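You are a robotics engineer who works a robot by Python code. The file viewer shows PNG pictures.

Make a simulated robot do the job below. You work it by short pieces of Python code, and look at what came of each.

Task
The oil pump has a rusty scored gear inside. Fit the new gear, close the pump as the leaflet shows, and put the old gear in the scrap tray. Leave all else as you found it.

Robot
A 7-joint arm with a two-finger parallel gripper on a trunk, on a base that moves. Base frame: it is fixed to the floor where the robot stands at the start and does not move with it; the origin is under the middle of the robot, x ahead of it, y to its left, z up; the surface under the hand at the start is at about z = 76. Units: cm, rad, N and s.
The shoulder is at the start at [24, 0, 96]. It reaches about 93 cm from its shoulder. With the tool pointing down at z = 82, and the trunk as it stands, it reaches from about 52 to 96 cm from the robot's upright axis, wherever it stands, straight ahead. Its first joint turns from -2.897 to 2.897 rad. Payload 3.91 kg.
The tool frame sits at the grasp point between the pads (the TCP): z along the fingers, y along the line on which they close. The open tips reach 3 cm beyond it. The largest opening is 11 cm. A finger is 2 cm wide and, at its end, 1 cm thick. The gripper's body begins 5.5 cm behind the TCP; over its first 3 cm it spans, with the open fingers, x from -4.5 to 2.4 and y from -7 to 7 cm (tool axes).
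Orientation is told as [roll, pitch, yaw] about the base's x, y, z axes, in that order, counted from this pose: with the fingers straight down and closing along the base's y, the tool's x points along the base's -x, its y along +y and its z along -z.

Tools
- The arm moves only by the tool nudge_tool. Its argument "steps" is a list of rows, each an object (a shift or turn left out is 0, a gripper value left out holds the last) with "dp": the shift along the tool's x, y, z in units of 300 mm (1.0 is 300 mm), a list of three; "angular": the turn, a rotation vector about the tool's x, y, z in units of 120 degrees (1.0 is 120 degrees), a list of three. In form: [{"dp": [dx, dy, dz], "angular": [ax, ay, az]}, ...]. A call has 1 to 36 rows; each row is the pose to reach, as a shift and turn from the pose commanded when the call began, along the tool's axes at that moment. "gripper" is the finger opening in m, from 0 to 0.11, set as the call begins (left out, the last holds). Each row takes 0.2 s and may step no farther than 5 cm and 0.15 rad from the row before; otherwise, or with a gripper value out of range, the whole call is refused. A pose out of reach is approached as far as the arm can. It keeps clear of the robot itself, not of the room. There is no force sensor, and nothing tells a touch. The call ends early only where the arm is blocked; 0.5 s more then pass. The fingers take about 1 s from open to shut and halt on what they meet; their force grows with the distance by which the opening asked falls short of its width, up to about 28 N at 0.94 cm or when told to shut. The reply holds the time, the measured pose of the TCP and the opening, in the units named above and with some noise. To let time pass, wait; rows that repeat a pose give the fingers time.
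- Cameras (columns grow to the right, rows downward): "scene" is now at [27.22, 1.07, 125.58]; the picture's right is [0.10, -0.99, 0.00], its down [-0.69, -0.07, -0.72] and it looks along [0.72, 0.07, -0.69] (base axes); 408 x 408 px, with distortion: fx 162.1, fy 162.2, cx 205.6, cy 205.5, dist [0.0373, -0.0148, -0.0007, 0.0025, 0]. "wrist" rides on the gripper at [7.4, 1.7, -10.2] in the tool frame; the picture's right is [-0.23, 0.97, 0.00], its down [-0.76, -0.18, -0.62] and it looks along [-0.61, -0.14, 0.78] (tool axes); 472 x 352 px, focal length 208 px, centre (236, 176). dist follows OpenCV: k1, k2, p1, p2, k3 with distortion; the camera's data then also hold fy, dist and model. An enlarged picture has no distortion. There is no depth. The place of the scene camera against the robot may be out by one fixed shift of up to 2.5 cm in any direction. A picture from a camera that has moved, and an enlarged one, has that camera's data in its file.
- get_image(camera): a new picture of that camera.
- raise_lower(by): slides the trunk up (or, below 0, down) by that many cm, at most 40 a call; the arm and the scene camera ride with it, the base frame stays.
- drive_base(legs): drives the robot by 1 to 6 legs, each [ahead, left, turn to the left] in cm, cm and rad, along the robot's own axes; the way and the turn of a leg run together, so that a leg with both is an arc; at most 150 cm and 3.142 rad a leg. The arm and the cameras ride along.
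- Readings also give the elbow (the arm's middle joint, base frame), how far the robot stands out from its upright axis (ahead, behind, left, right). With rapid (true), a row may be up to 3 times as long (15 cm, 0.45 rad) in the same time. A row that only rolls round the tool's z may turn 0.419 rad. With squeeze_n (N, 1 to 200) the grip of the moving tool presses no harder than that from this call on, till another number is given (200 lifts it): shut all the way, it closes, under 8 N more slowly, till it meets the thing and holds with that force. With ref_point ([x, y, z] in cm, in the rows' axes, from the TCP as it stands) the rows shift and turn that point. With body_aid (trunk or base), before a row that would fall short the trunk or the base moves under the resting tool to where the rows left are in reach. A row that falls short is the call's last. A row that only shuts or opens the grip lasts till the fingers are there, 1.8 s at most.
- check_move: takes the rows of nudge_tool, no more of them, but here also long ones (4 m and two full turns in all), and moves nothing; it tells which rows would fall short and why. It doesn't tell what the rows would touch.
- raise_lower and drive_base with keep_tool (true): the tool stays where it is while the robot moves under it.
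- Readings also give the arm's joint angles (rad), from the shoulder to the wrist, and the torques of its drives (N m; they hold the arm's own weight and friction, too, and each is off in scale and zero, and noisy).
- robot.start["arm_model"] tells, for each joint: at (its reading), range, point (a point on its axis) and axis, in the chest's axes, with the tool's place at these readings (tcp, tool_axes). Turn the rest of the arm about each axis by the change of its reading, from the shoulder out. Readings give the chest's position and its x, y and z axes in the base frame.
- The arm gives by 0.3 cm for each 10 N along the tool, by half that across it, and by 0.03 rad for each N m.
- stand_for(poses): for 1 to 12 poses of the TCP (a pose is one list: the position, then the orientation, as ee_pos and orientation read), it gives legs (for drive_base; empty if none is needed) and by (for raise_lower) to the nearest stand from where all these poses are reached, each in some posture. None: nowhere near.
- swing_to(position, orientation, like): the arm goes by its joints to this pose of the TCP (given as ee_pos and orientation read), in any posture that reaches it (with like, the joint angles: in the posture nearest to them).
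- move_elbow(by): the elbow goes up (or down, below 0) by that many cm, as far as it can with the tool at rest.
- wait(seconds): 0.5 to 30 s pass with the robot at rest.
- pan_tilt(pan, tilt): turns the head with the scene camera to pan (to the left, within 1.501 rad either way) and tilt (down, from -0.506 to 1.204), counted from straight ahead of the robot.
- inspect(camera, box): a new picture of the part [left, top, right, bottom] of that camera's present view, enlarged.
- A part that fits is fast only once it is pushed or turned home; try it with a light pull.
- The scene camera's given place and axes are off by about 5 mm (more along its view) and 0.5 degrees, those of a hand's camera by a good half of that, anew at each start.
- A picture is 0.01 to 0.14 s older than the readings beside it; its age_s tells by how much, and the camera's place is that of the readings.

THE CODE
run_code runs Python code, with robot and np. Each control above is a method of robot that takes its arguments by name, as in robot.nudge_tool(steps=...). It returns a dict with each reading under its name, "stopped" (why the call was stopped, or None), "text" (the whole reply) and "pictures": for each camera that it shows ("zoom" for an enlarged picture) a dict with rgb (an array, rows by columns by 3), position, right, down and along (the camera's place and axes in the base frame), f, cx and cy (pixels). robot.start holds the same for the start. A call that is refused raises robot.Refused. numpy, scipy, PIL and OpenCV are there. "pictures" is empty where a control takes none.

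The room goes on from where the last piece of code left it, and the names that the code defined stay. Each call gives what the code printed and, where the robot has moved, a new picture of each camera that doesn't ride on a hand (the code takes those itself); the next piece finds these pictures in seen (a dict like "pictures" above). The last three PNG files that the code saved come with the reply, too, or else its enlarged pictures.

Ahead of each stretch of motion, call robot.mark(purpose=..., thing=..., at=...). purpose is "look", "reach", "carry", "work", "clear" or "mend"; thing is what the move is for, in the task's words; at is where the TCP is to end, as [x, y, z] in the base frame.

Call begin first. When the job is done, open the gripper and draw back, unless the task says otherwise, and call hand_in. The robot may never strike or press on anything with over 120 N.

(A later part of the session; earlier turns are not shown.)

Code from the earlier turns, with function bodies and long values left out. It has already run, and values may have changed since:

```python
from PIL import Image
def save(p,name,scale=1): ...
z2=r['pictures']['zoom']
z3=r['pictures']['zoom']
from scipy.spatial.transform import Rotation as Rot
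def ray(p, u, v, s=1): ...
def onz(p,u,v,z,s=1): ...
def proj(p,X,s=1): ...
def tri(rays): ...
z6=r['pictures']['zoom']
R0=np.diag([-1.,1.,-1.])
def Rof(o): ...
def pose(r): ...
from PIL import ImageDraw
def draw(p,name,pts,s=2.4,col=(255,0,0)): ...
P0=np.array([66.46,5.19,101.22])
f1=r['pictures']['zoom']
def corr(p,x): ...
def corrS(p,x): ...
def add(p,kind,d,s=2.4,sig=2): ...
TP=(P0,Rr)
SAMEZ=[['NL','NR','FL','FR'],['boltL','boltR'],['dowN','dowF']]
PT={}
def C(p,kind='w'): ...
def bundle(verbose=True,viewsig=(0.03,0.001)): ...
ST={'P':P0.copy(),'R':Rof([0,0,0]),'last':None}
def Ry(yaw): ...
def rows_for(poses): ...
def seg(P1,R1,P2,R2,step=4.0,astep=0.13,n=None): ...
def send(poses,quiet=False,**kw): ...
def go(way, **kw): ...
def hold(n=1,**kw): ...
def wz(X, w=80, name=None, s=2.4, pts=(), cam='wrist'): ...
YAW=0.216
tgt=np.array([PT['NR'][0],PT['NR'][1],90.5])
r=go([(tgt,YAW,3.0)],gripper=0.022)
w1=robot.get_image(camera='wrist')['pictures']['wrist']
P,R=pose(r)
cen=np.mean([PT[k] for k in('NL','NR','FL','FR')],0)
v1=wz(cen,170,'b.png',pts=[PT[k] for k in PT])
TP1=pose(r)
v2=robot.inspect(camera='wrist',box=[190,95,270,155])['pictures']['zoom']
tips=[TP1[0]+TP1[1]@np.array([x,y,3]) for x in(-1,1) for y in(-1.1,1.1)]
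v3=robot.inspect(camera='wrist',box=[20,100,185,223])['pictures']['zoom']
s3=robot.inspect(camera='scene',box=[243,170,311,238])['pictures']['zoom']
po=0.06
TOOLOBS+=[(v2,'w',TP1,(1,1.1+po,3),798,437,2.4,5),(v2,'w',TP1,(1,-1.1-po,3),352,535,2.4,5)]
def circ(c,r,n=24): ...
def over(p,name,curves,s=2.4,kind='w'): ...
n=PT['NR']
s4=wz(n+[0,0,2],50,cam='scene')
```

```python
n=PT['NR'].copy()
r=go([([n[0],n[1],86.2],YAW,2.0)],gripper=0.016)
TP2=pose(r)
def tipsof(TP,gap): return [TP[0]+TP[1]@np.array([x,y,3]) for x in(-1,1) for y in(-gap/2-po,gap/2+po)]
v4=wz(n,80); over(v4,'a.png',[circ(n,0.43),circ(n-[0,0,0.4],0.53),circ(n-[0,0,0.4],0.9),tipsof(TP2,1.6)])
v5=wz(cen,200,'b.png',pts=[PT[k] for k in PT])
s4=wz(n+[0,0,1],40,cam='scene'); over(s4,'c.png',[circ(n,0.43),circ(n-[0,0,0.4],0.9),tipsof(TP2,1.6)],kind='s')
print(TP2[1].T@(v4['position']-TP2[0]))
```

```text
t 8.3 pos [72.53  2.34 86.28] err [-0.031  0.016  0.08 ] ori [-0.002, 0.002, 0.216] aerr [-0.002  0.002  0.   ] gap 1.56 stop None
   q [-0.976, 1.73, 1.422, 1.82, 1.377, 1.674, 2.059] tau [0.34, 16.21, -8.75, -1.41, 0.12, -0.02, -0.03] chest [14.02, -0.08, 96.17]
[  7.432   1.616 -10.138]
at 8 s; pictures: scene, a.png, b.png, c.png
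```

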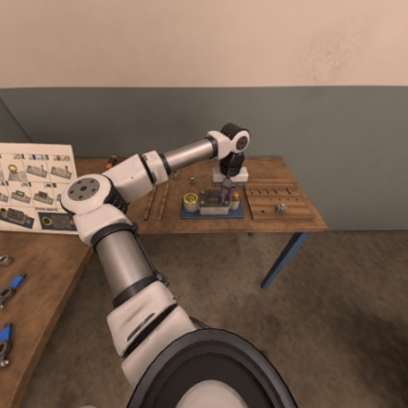

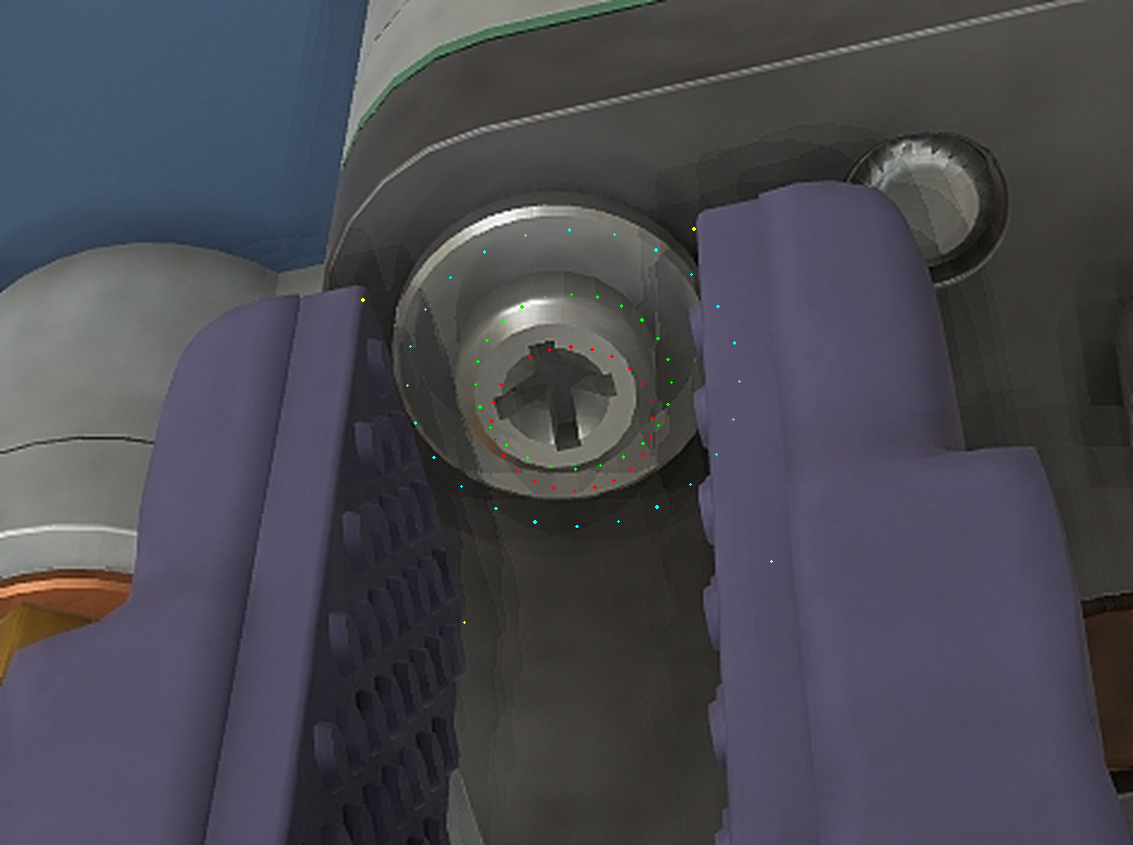

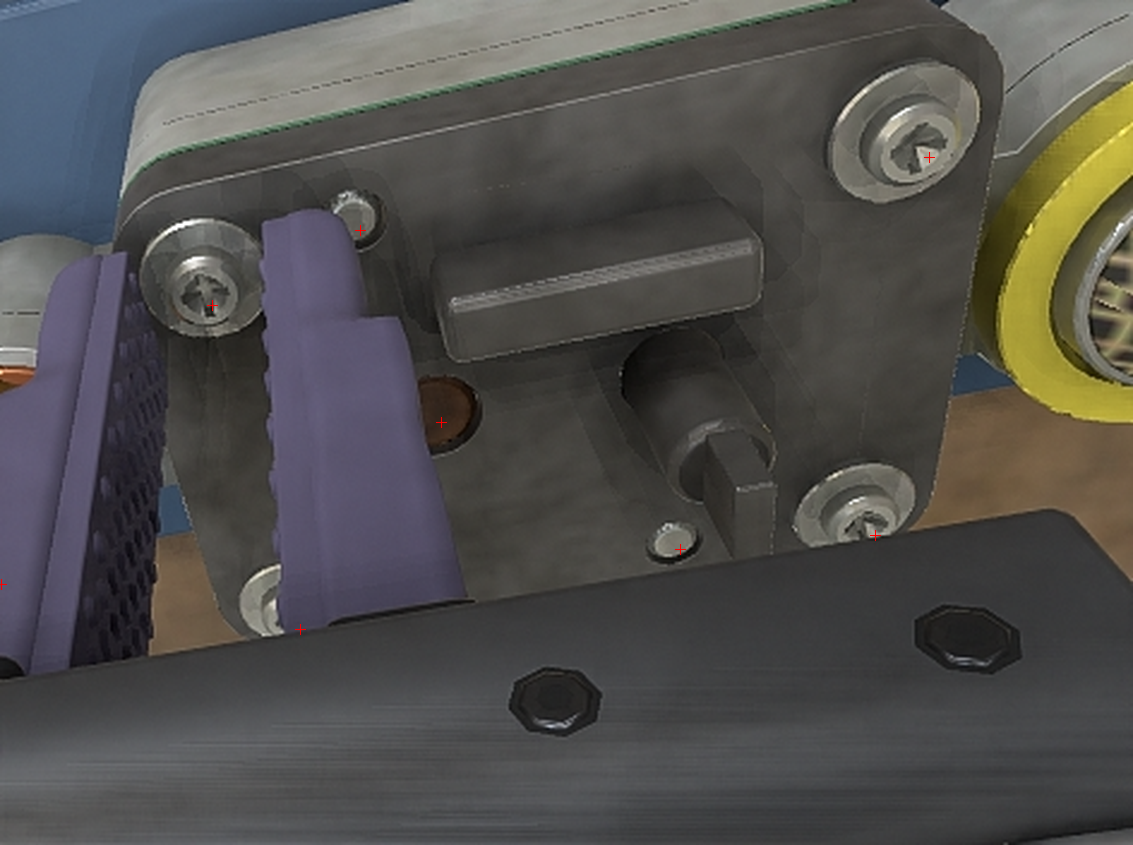

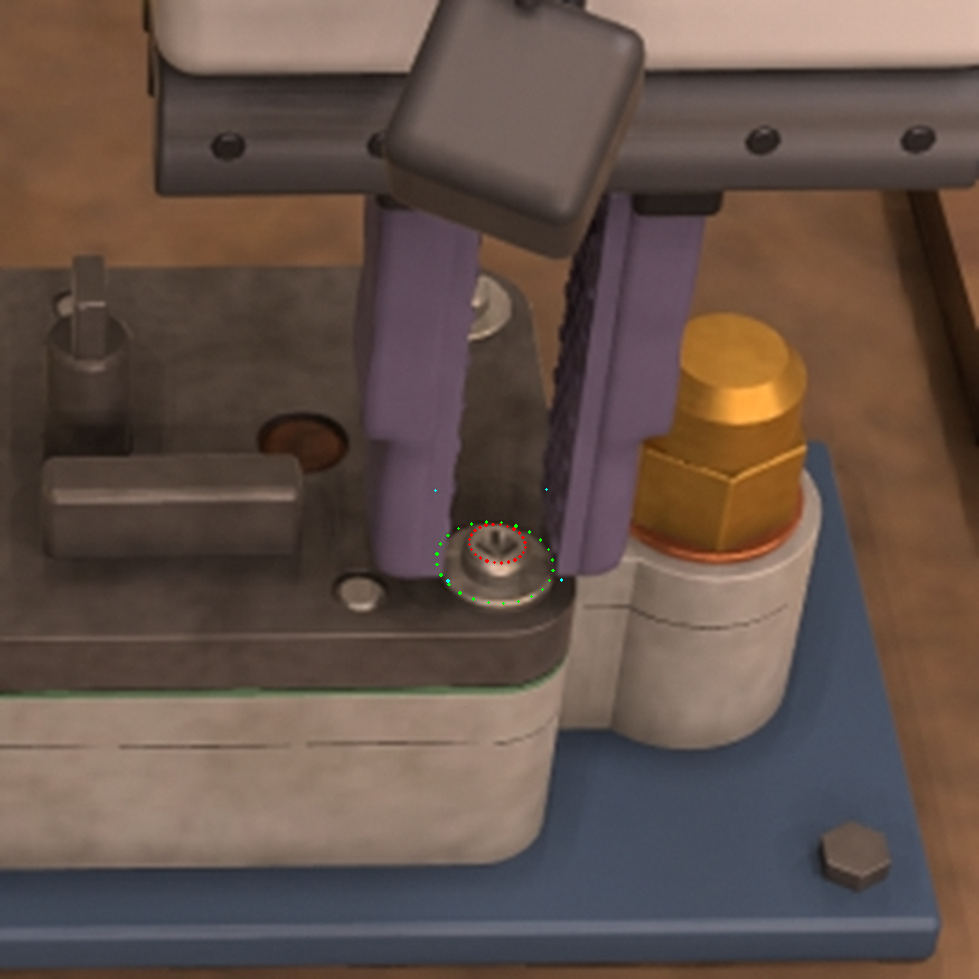

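```python
def camR(p):
    Rc=np.array([p['right'],p['down'],p['along']]).T; U,_,Vt=np.linalg.svd(Rc); return U@Vt
MP=[(TP,z3),(TP1,v1),(TP2,v4)]
def mount():
    global Mp,MR
    ps=np.array([R.T@(p['position']-P) for (P,R),p in MP]); rs=Rot.from_matrix([R.T@camR(p) for (P,R),p in MP])
    Mp=ps.mean(0); MR=rs.mean().as_matrix(); return ps,(rs*rs.mean().inv()).as_rotvec()
print(mount(),Mp,MR.T)
def tool(p):
    R=camR(p)@MR.T; return np.array(p['position'])-R@Mp,R
for p in (z3,v1,v4): P,R=tool(p); print(P,Rot.from_matrix(R@R0.T).as_euler('xyz'))
print(v4['position'],v4['right'],v4['down'],v5['position'])
TOOLOBS[:]=[(a,b,tool(z3) if c is TP else tool(v1),t,u,v,s,sg) for a,b,c,t,u,v,s,sg in TOOLOBS]
TOOLOBS+=[(v4,'w',tool(v4),(1,0.8+po,3),697,210,2.4,5),(v4,'w',tool(v4),(1,-0.8-po,3),367,283,2.4,5)]
add(v4,'w',{'NR':(555,395)})
add(v5,'w',{'NR':(205,297),'NL':(917,149),'dowF':(673,541),'dowN':(354,216)})
add(s4,'s',{'NR':(496,541),'dowN':(360,594),'boltR':(855,849),'cap':(731,353),'idler':(302,443)},sig=4)
bundle()
```

```text
(array([[  7.379,   1.607, -10.194],
       [  7.427,   1.582, -10.203],
       [  7.432,   1.616, -10.138]]), array([[ 0.   ,  0.   , -0.002],
       [ 0.   , -0.002,  0.001],
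       [-0.001,  0.001,  0.001]])) [  7.412   1.602 -10.178] [[-0.229  0.973 -0.001]
 [-0.761 -0.179 -0.624]
 [-0.607 -0.142  0.782]]
[ 66.492   5.202 101.233] [-0.001  0.001  0.003]
[72.508  2.312 90.538] [-0.003  0.001  0.211]
[72.493  2.349 86.229] [-0.001  0.003  0.215]
[64.94  2.35 96.43] [ 0.015  1.    -0.002] [ 0.783 -0.011  0.621] [64.94  2.35 96.43]
  tool w (1, np.float64(-5.56), 3) [ 0.447 -0.041]
  tool w (-1, np.float64(-5.56), 3) [2.494 4.648]
  tool w (1, np.float64(5.56), 3) [ 1.299 -1.16 ]
  tool w (-1, np.float64(5.56), 3) [0.423 0.908]
  tool s (1, np.float64(5.56), 3) [0.104 0.279]
  tool s (-1, np.float64(5.56), 3) [-0.575 -0.33 ]
  tool s (1, np.float64(-5.56), 3) [-0.07   0.145]
  tool w (1, 1.1600000000000001, 3) [-0.768  0.301]
  tool w (1, -1.1600000000000001, 3) [-0.944 -2.23 ]
  tool w (1, 0.8600000000000001, 3) [-0.826  0.606]
  tool w (1, -0.8600000000000001, 3) [-1.593 -1.619]
cost 30.87802521975286 w [ 0.299  0.259 -0.355  0.     0.001 -0.003] [0.038 0.041 0.035 0.003 0.002 0.002] 
s [ 1.143 -0.575  0.339 -0.002  0.003 -0.005]
views [[-0.003  0.015 -0.014 -0.    -0.001  0.001]
 [-0.036 -0.065  0.023  0.001  0.    -0.001]
 [ 0.04   0.049 -0.008 -0.001  0.001  0.   ]]
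FL [76.655 12.37  82.951] [0.069 0.049 0.081]
FR [78.589  3.605 82.952] [0.073 0.038 0.081]
NL [70.639 11.041 82.95 ] [0.047 0.042 0.081]
NR [72.574  2.283 82.952] [0.049 0.026 0.081]
boltL [67.51  18.166 77.473] [0.082 0.085 0.163]
boltR [72.422 -4.065 77.473] [0.106 0.065 0.163]
cap [76.29  -0.8   84.305] [0.1   0.046 0.127]
dowF [77.582  9.823 82.184] [0.08  0.049 0.096]
dowN [71.868  4.268 82.183] [0.051 0.028 0.096]
gear [ 76.73  -18.881  81.68 ] [0.103 0.122 0.134]
h1 [81.285 -9.117 77.605] [0.119 0.078 0.149]
h2 [ 82.069 -12.625  77.605] [0.125 0.092 0.149]
h3 [ 82.816 -16.141  77.605] [0.139 0.115 0.149]
h4 [ 83.601 -19.671  77.605] [0.145 0.133 0.149]
h5 [ 84.367 -23.175  77.605] [0.151 0.151 0.149]
h6 [ 85.159 -26.709  77.605] [0.158 0.169 0.149]
hg [ 75.366 -12.469  77.605] [0.096 0.092 0.149]
idler [74.89   5.633 82.36 ] [0.083 0.035 0.126]
at 8 s; pictures: none, as the robot has not moved
```

```python
def intool(p,u,v,zt,s=2.4):
    P,R=tool(p); o,d=ray(C(p),u,v,s); o=R.T@(o-P); d=R.T@d; return o+d*(zt-o[2])/d[2]
print(intool(v4,555,395,3.28))
n=PT['NR'].copy()
robot.mark(purpose='reach',thing='near right cover screw',at=[n[0],n[1],85.56])
r=go([([n[0]+0.03,n[1]-0.02,85.56],YAW,1.0)])
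v6=wz(n,80,'a.png')
r=hold(1,gripper=0.0)
v7=wz(n,80,'b.png'); s5=wz(n+[0,0,1],40,'c.png',cam='scene')
```

```text
[ 0.003 -0.115  3.28 ]
t 8.9 pos [72.64  2.27 85.62] err [0.036 0.007 0.06 ] ori [-0.002, 0.002, 0.214] aerr [-0.002  0.002 -0.002] gap 1.56 stop None
   q [-0.974, 1.723, 1.433, 1.824, 1.386, 1.665, 2.056] tau [0.49, 15.73, -8.88, -1.48, 0.13, 0.03, -0.18] chest [14.02, -0.08, 96.17]
t 9.7 pos [72.62  2.3  85.62] err [0.016 0.037 0.06 ] ori [-0.002, 0.002, 0.216] aerr [-0.002  0.002  0.   ] gap 0.98 stop None
   q [-0.974, 1.723, 1.433, 1.824, 1.386, 1.665, 2.056] tau [0.72, 15.38, -9.14, -1.54, -0.01, -0.57, -0.08] chest [14.02, -0.07, 96.17]
at 10 s; pictures: scene, a.png, b.png, c.png
```

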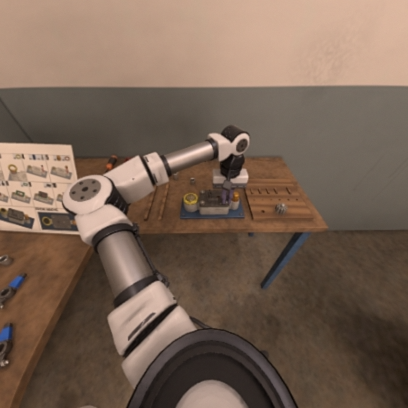

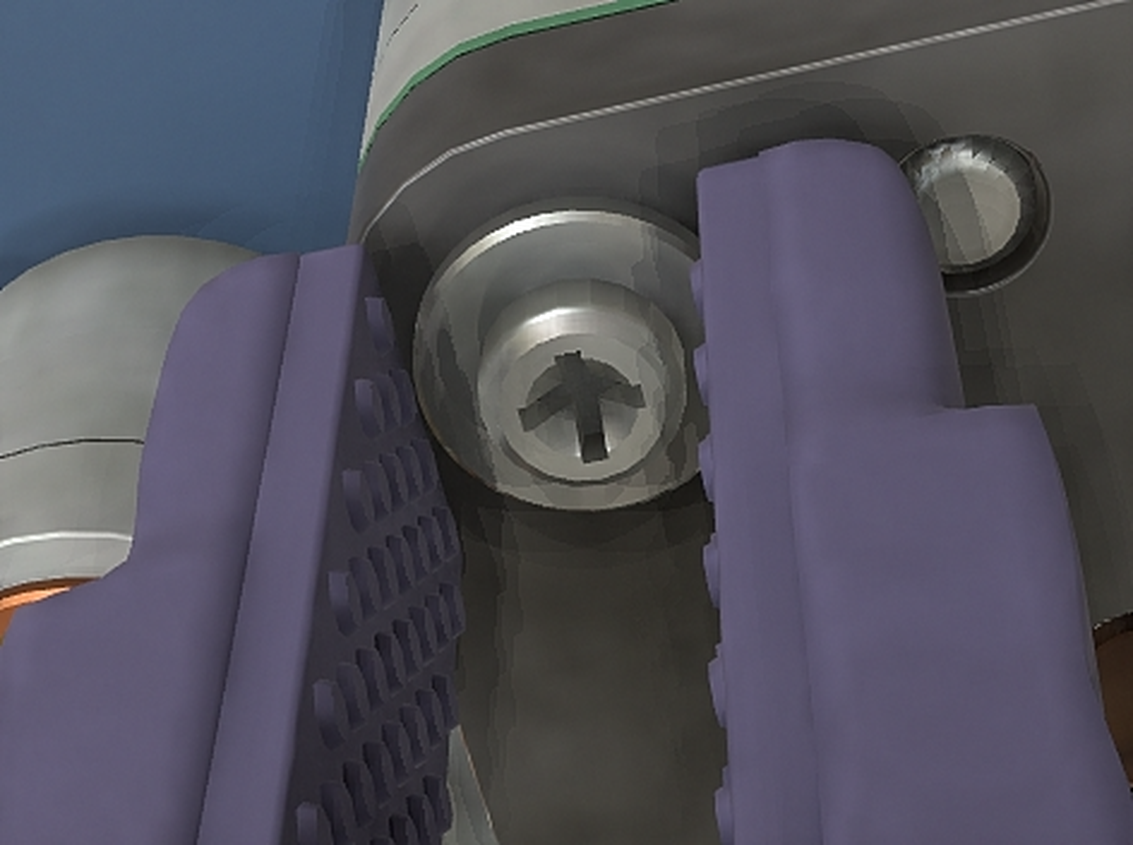

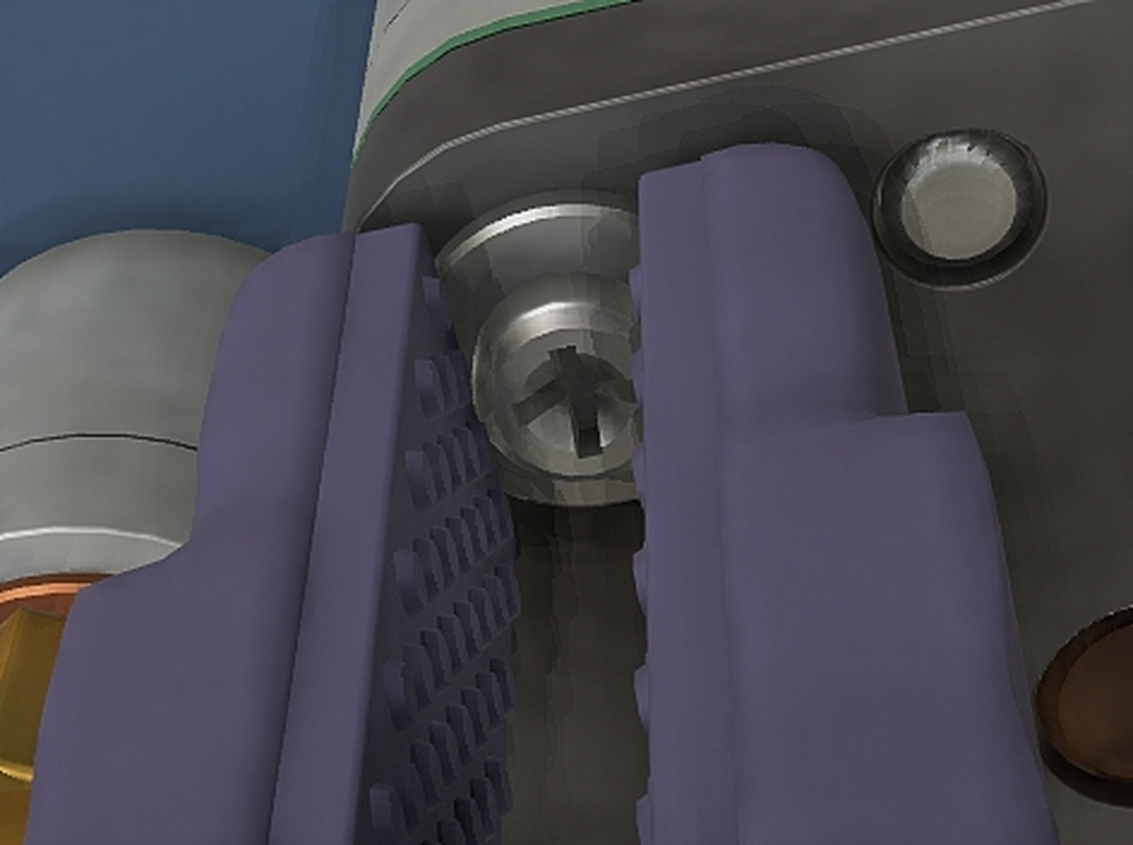

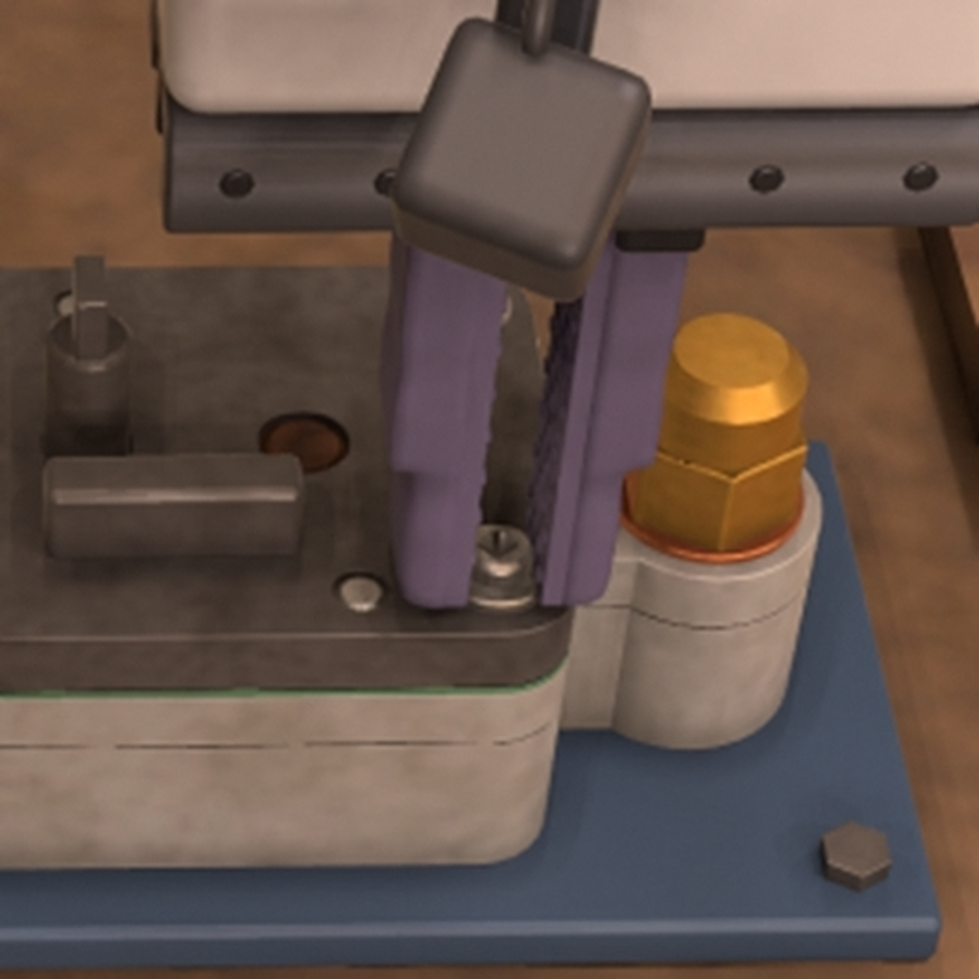

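```python
def turn(dyaw,dz=0.0,astep=0.35,**kw):
    P,R=ST['P'],ST['R']; n=int(np.ceil(abs(dyaw)/astep))
    return send([(P+np.array([0,0,dz*i/n]),Rot.from_rotvec([0,0,dyaw*i/n]).as_matrix()@R) for i in range(1,n+1)],**kw)
robot.mark(purpose='work',thing='near right cover screw',at=list(ST['P']))
r=turn(np.pi/2,0.0,astep=0.27)
v8=wz(n,80,'a.png'); s5=wz(n+[0,0,1],40,'c.png',cam='scene')
w=robot.get_image(camera='wrist')['pictures']['wrist']; save(w,'b.png',2)
```

```text
t 11.3 pos [72.67  2.27 85.64] err [0.066 0.007 0.08 ] ori [0.0, -0.004, 1.789] aerr [0.004 0.001 0.002] gap 0.96 stop None
   q [-0.981, 1.836, 1.518, 1.822, 1.302, 1.56, 0.506] tau [2.15, 15.76, -8.56, -1.93, -0.19, -1.11, -0.16] chest [14.0, -0.07, 96.17]
at 11 s; pictures: scene, a.png, c.png, b.png
```

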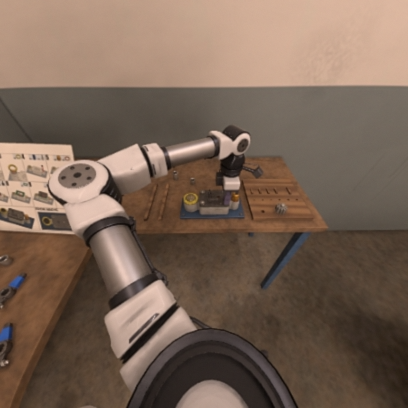

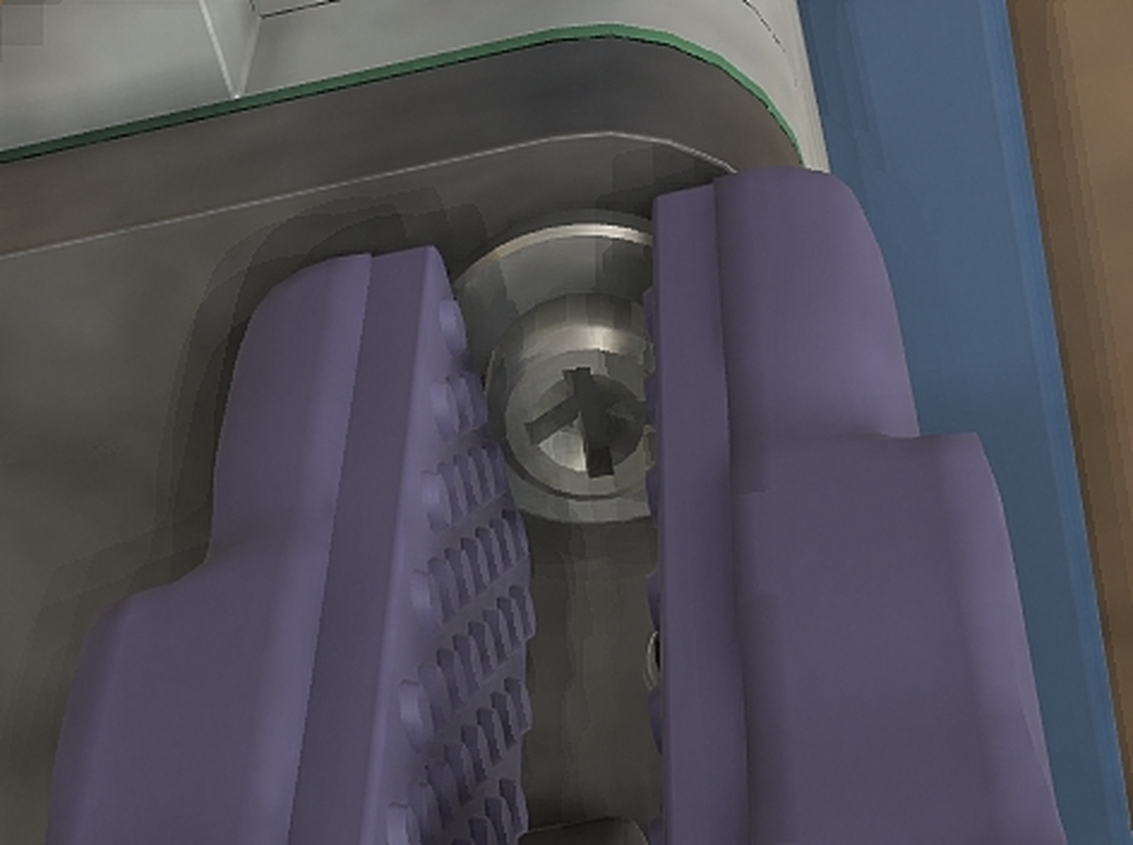

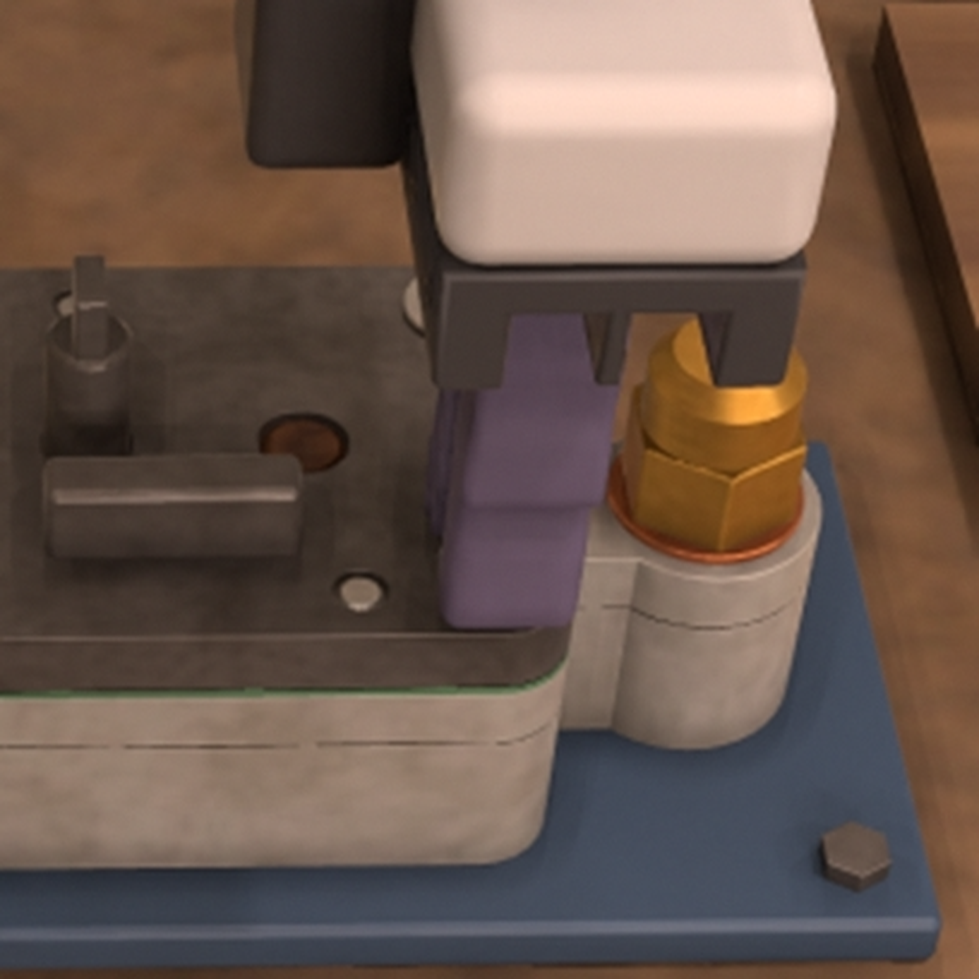

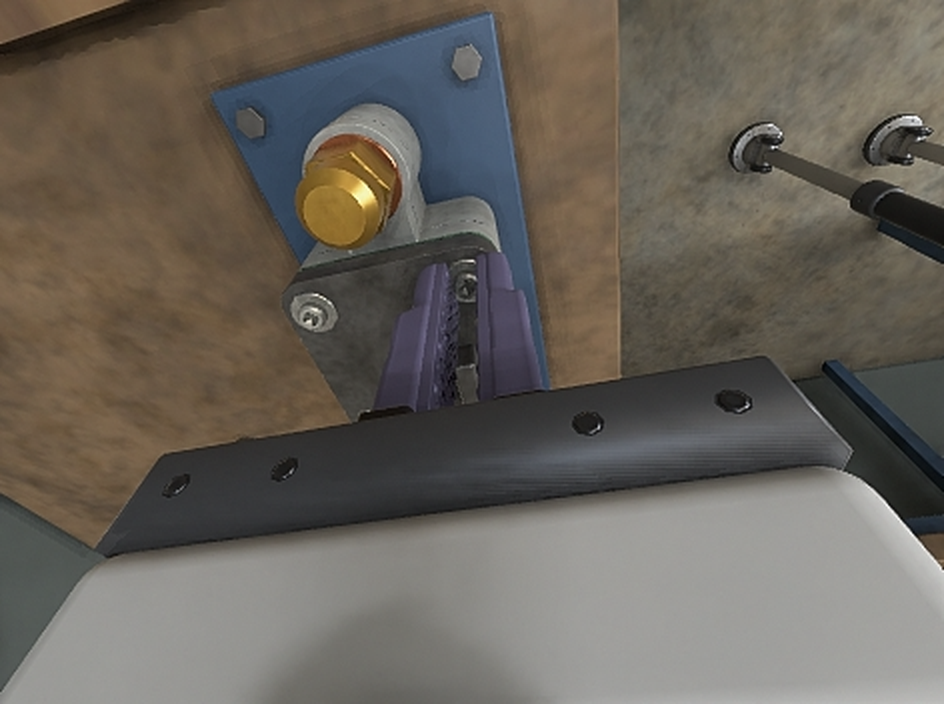

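```python
def fixz(name=None,box=(195,113,275,173)):
    z=robot.inspect(camera='wrist',box=list(box))['pictures']['zoom']
    if name: save(z,name,2.4)
    return z
v8=fixz('a.png')
r=turn(0.5,0.25,astep=0.2)
v9=fixz('b.png')
```

```text
t 12.3 pos [72.69  2.28 85.65] err [ 0.086  0.017 -0.16 ] ori [0.0, 0.0, 2.289] aerr [0.    0.    0.002] gap 0.96 stop None
   q [-0.984, 1.88, 1.55, 1.822, 1.265, 1.517, 0.019] tau [0.64, 17.2, -9.9, -3.55, 0.03, -0.15, -0.06] chest [14.05, -0.09, 96.15]
at 12 s; pictures: scene, a.png, b.png
```

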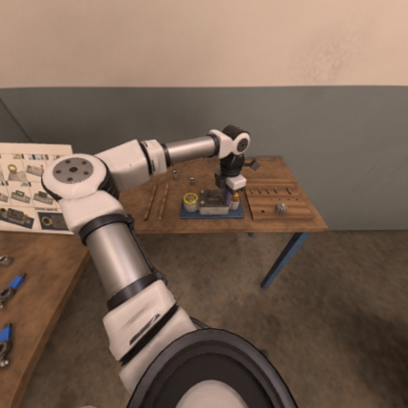

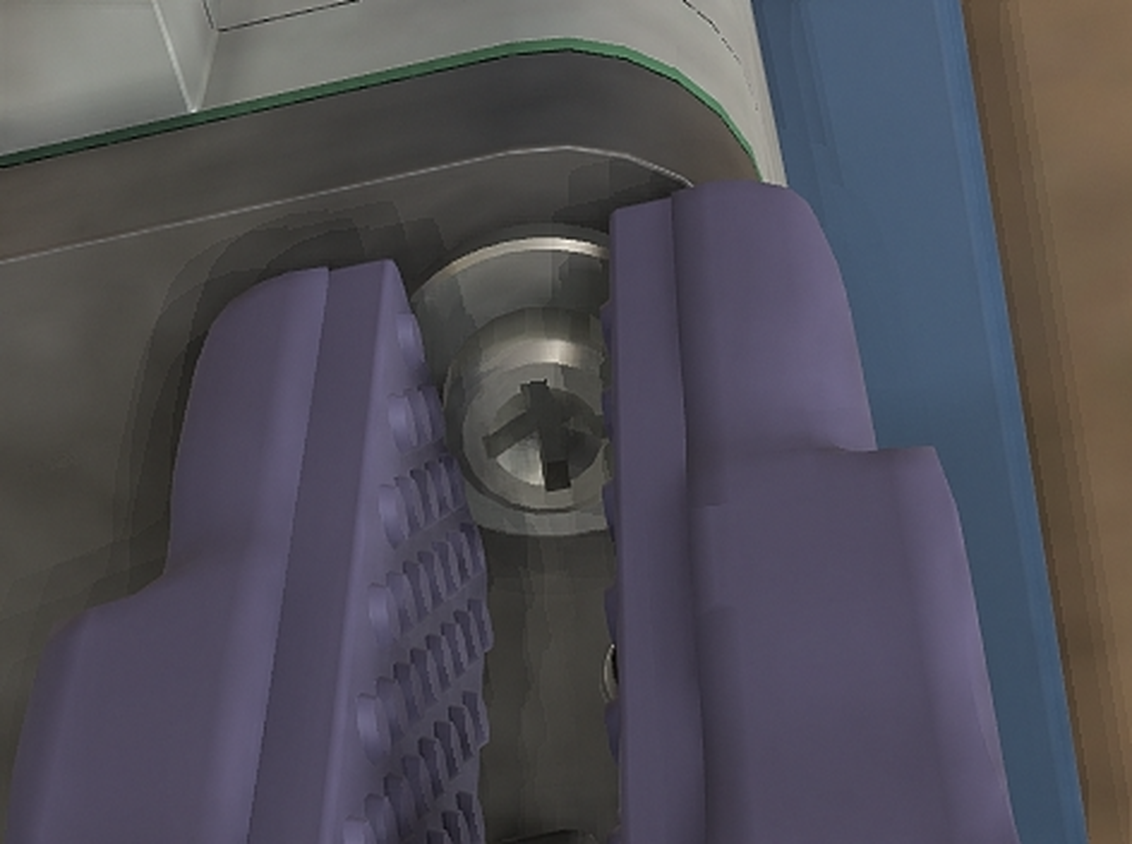

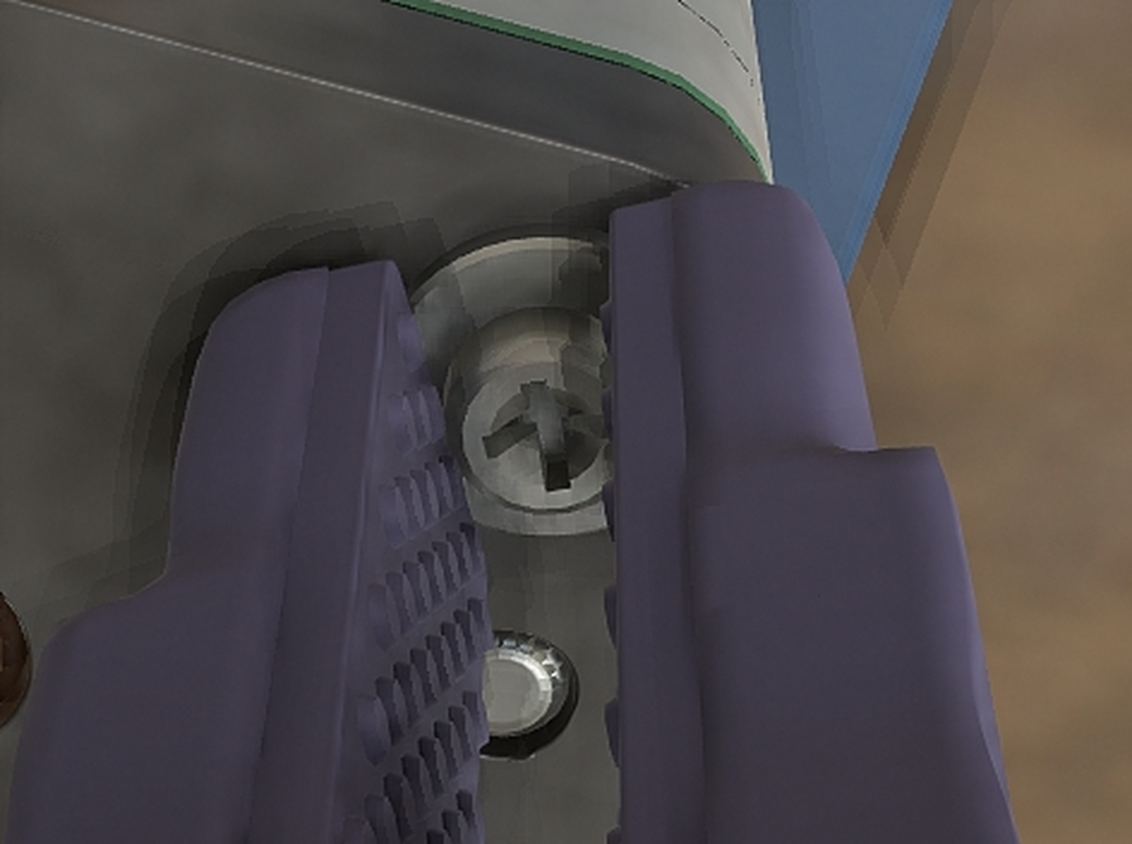

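```python
r=turn(2.8,0.0,astep=0.35)
v10=fixz('a.png'); s5=wz(n+[0,0,1],40,'c.png',cam='scene')
w=robot.get_image(camera='wrist')['pictures']['wrist']; save(w,'b.png',2)
```

```text
t 14.3 pos [72.54  2.36 85.66] err [-0.064  0.097 -0.15 ] ori [0.0, 0.001, -1.187] aerr [0.001 0.    0.009] gap 0.96 stop None
   q [-0.986, 1.951, 1.599, 1.822, 1.208, 1.454, -2.761] tau [1.12, 16.03, -9.93, -4.51, -0.06, -1.06, -0.08] chest [13.96, 0.1, 95.85]
at 14 s; pictures: scene, a.png, c.png, b.png
```

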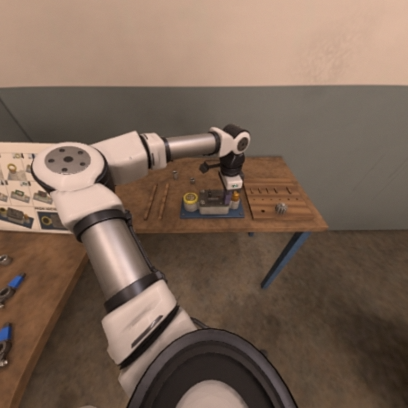

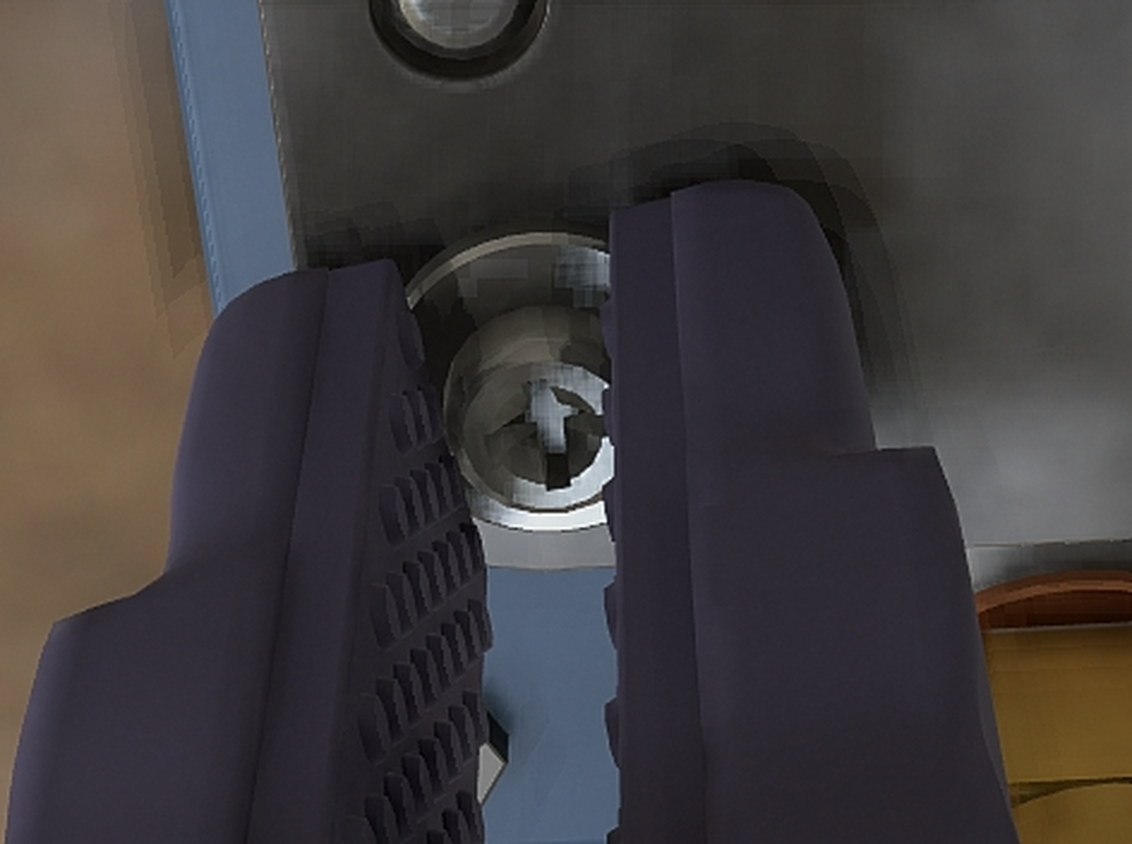

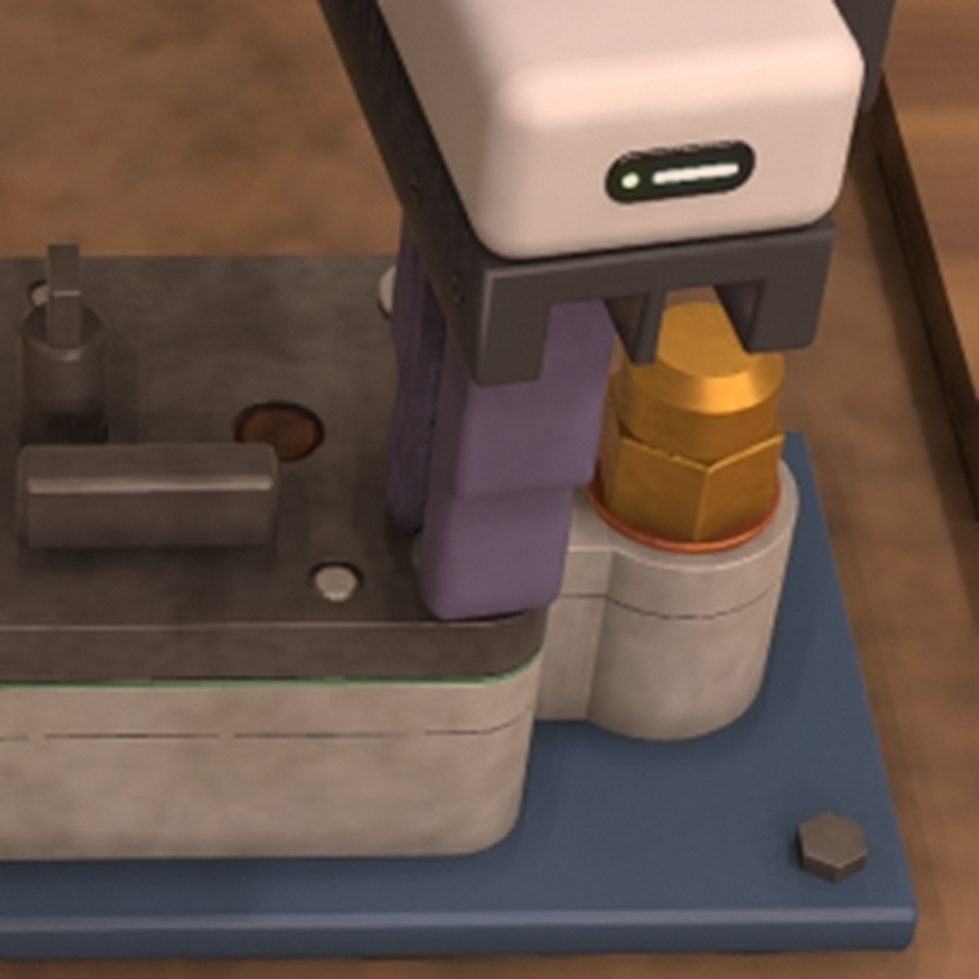

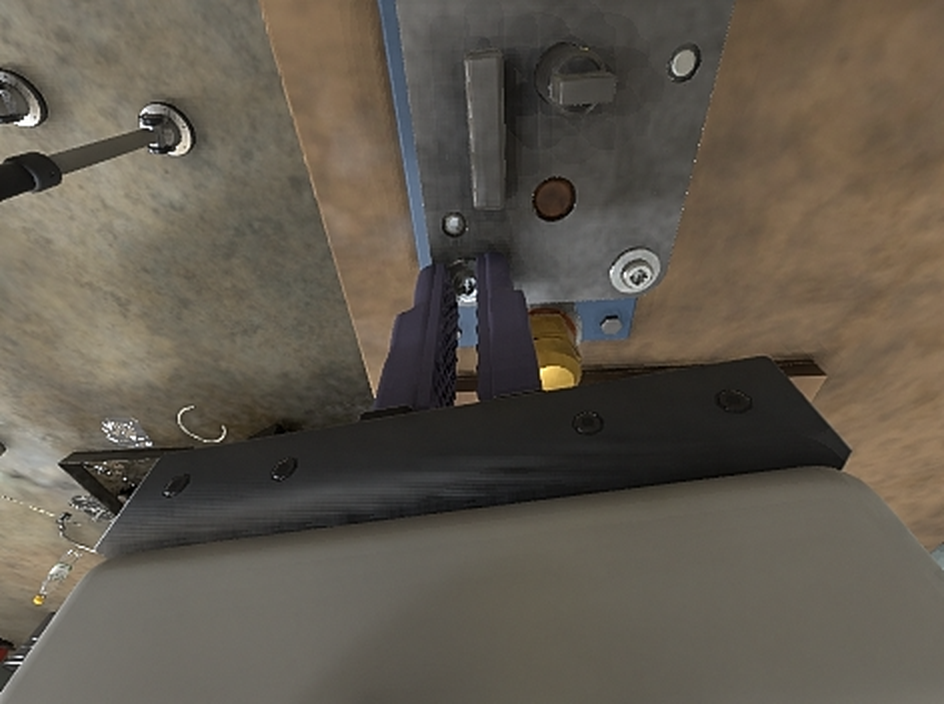

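```python
ST['yaw']=YAW+np.pi/2+0.5+2.8
def spin(yaw,z=None,z0=None,xy=None,astep=0.4,pre=1,quiet=False,**kw):
    # pre rows hold the yaw (for the fingers), then roll to the unwrapped yaw
    P=ST['P'].copy(); y0=ST['yaw']; poses=[(P.copy(),ST['R'])]*pre
    if xy is not None: P[:2]=xy
    if z0 is not None: P[2]=z0
    if xy is not None or z0 is not None: poses.append((P.copy(),ST['R']))
    n=int(np.ceil(abs(yaw-y0)/astep-1e-9)); zz=P[2] if z is None else z
    poses+=[(np.array([P[0],P[1],P[2]+(zz-P[2])*i/n]),Ry(y0+(yaw-y0)*i/n)) for i in range(1,n+1)]
    r=send(poses,quiet=quiet,**kw); ST['yaw']=yaw; return r
total=ST['yaw']-YAW
r=spin(-0.5,z0=85.60,gripper=0.015)
v11=fixz('a.png')
r=spin(5.1,z0=85.80,z=85.87,gripper=0.0); total+=5.6
v12=fixz('b.png'); print(total/2/np.pi)
```

```text
t 18.4 pos [72.65  2.14 85.55] err [ 0.046 -0.123 -0.05 ] ori [-0.004, 0.0, -0.499] aerr [-0.004  0.002  0.001] gap 1.49 stop None
   q [-0.956, 1.644, 1.365, 1.82, 1.442, 1.751, 2.759] tau [0.18, 16.27, -8.32, -1.43, 0.2, -0.11, -0.13] chest [13.93, 0.13, 95.83]
t 22.4 pos [72.61  2.31 85.71] err [ 0.006  0.047 -0.16 ] ori [-0.001, -0.001, -1.184] aerr [-0.001  0.001 -0.001] gap 0.96 stop None
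   q [-0.986, 1.943, 1.593, 1.822, 1.213, 1.459, -2.77] tau [0.04, 16.37, -9.65, -4.02, 0.13, -0.09, -0.07] chest [13.99, -0.07, 95.81]
1.6664789935178685
at 22 s; pictures: scene, a.png, b.png
```

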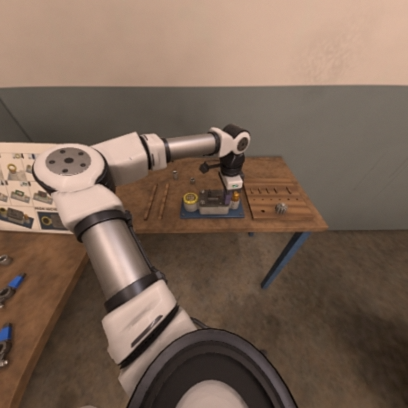

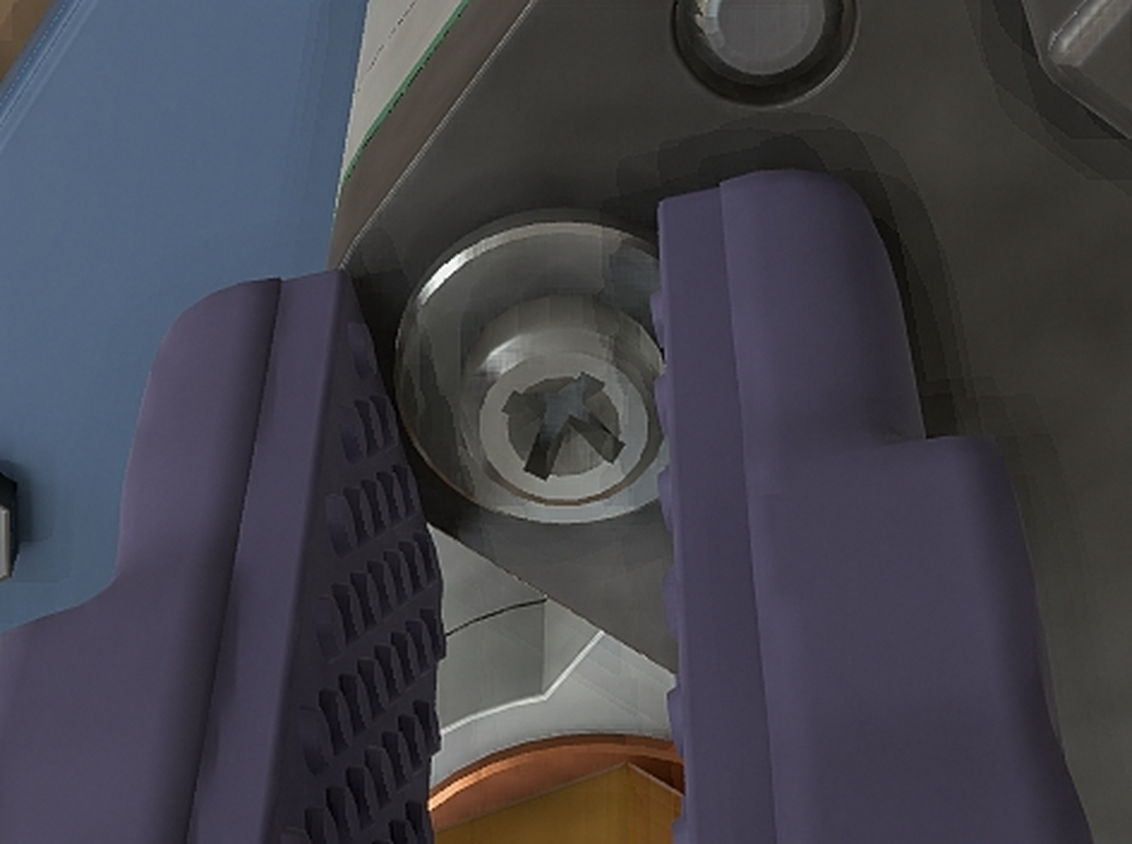

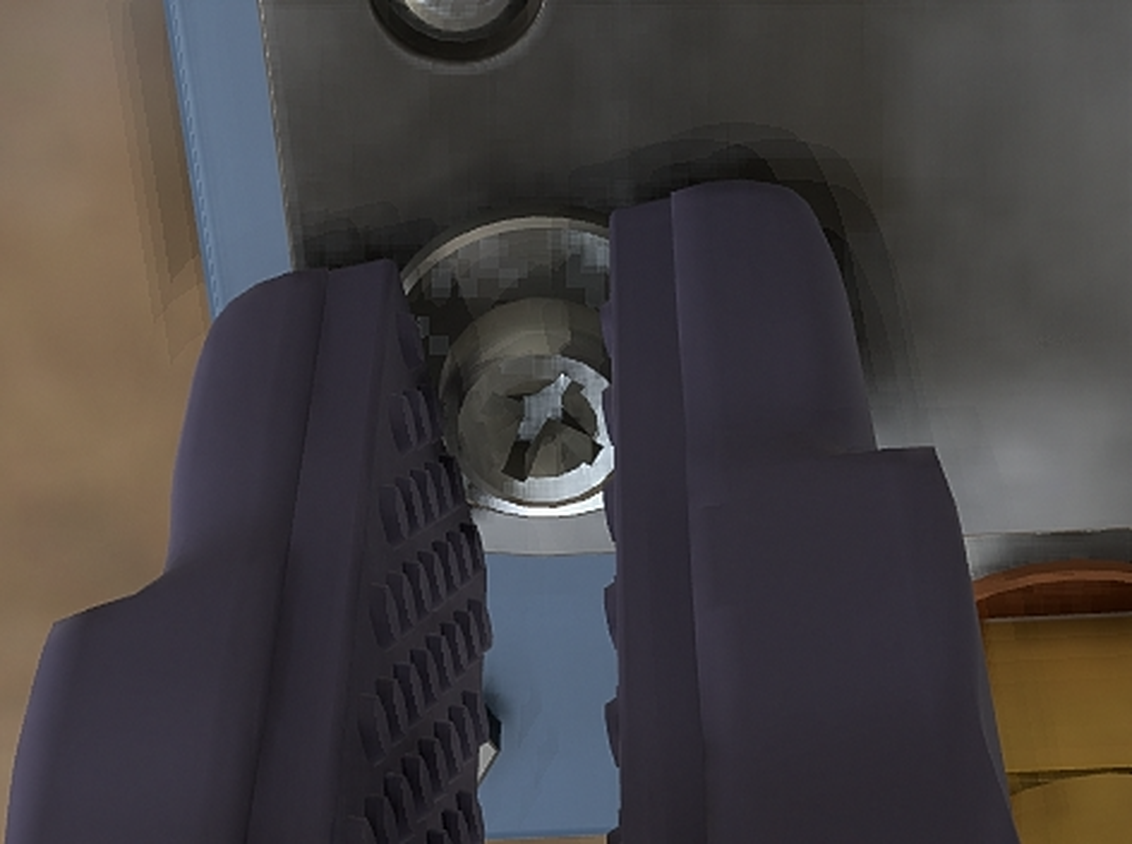

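```python
PITCH=0.08; ZG=85.56; YLO=-0.5; YHI=5.1
def stroke_out(total,ylo=YLO,yhi=YHI,pull=0.25,zg=ZG):
    z=zg+PITCH*total/2/np.pi
    r=spin(ylo,z0=z,gripper=0.015,quiet=True); e0=r['ee_pos'][2]-z
    total+=yhi-ylo
    r=spin(yhi,z0=z+pull,z=zg+PITCH*total/2/np.pi+pull,gripper=0.0,quiet=True)
    e=r['ee_pos'][2]-ST['P'][2]
    print('turns %.2f'%(total/2/np.pi),'e0 %.2f e %.2f'%(e0,e),'pos',r['ee_pos'],'gap',r['finger_gap'],'tau',r['joint torques'],'q7',r['joint angles'][6],r['stopped'])
    return total,e,r
for i in range(2):
    total,e,r=stroke_out(total)
    v=fixz('ab'[i]+'.png')
    if e>-0.09 or r['stopped'] or r['finger_gap']<0.8: break
```

```text
turns 2.56 e0 0.03 e -0.20 pos [72.61, 2.24, 85.81] gap 0.95 tau [-0.26, 17.15, -9.89, -4.41, 0.17, -0.17, -0.12] q7 -2.772 None
turns 3.45 e0 0.02 e -0.25 pos [72.63, 2.29, 85.84] gap 0.96 tau [0.65, 18.44, -11.5, -4.85, 0.17, -0.16, -0.07] q7 -2.77 None
at 39 s; pictures: scene, a.png, b.png
```

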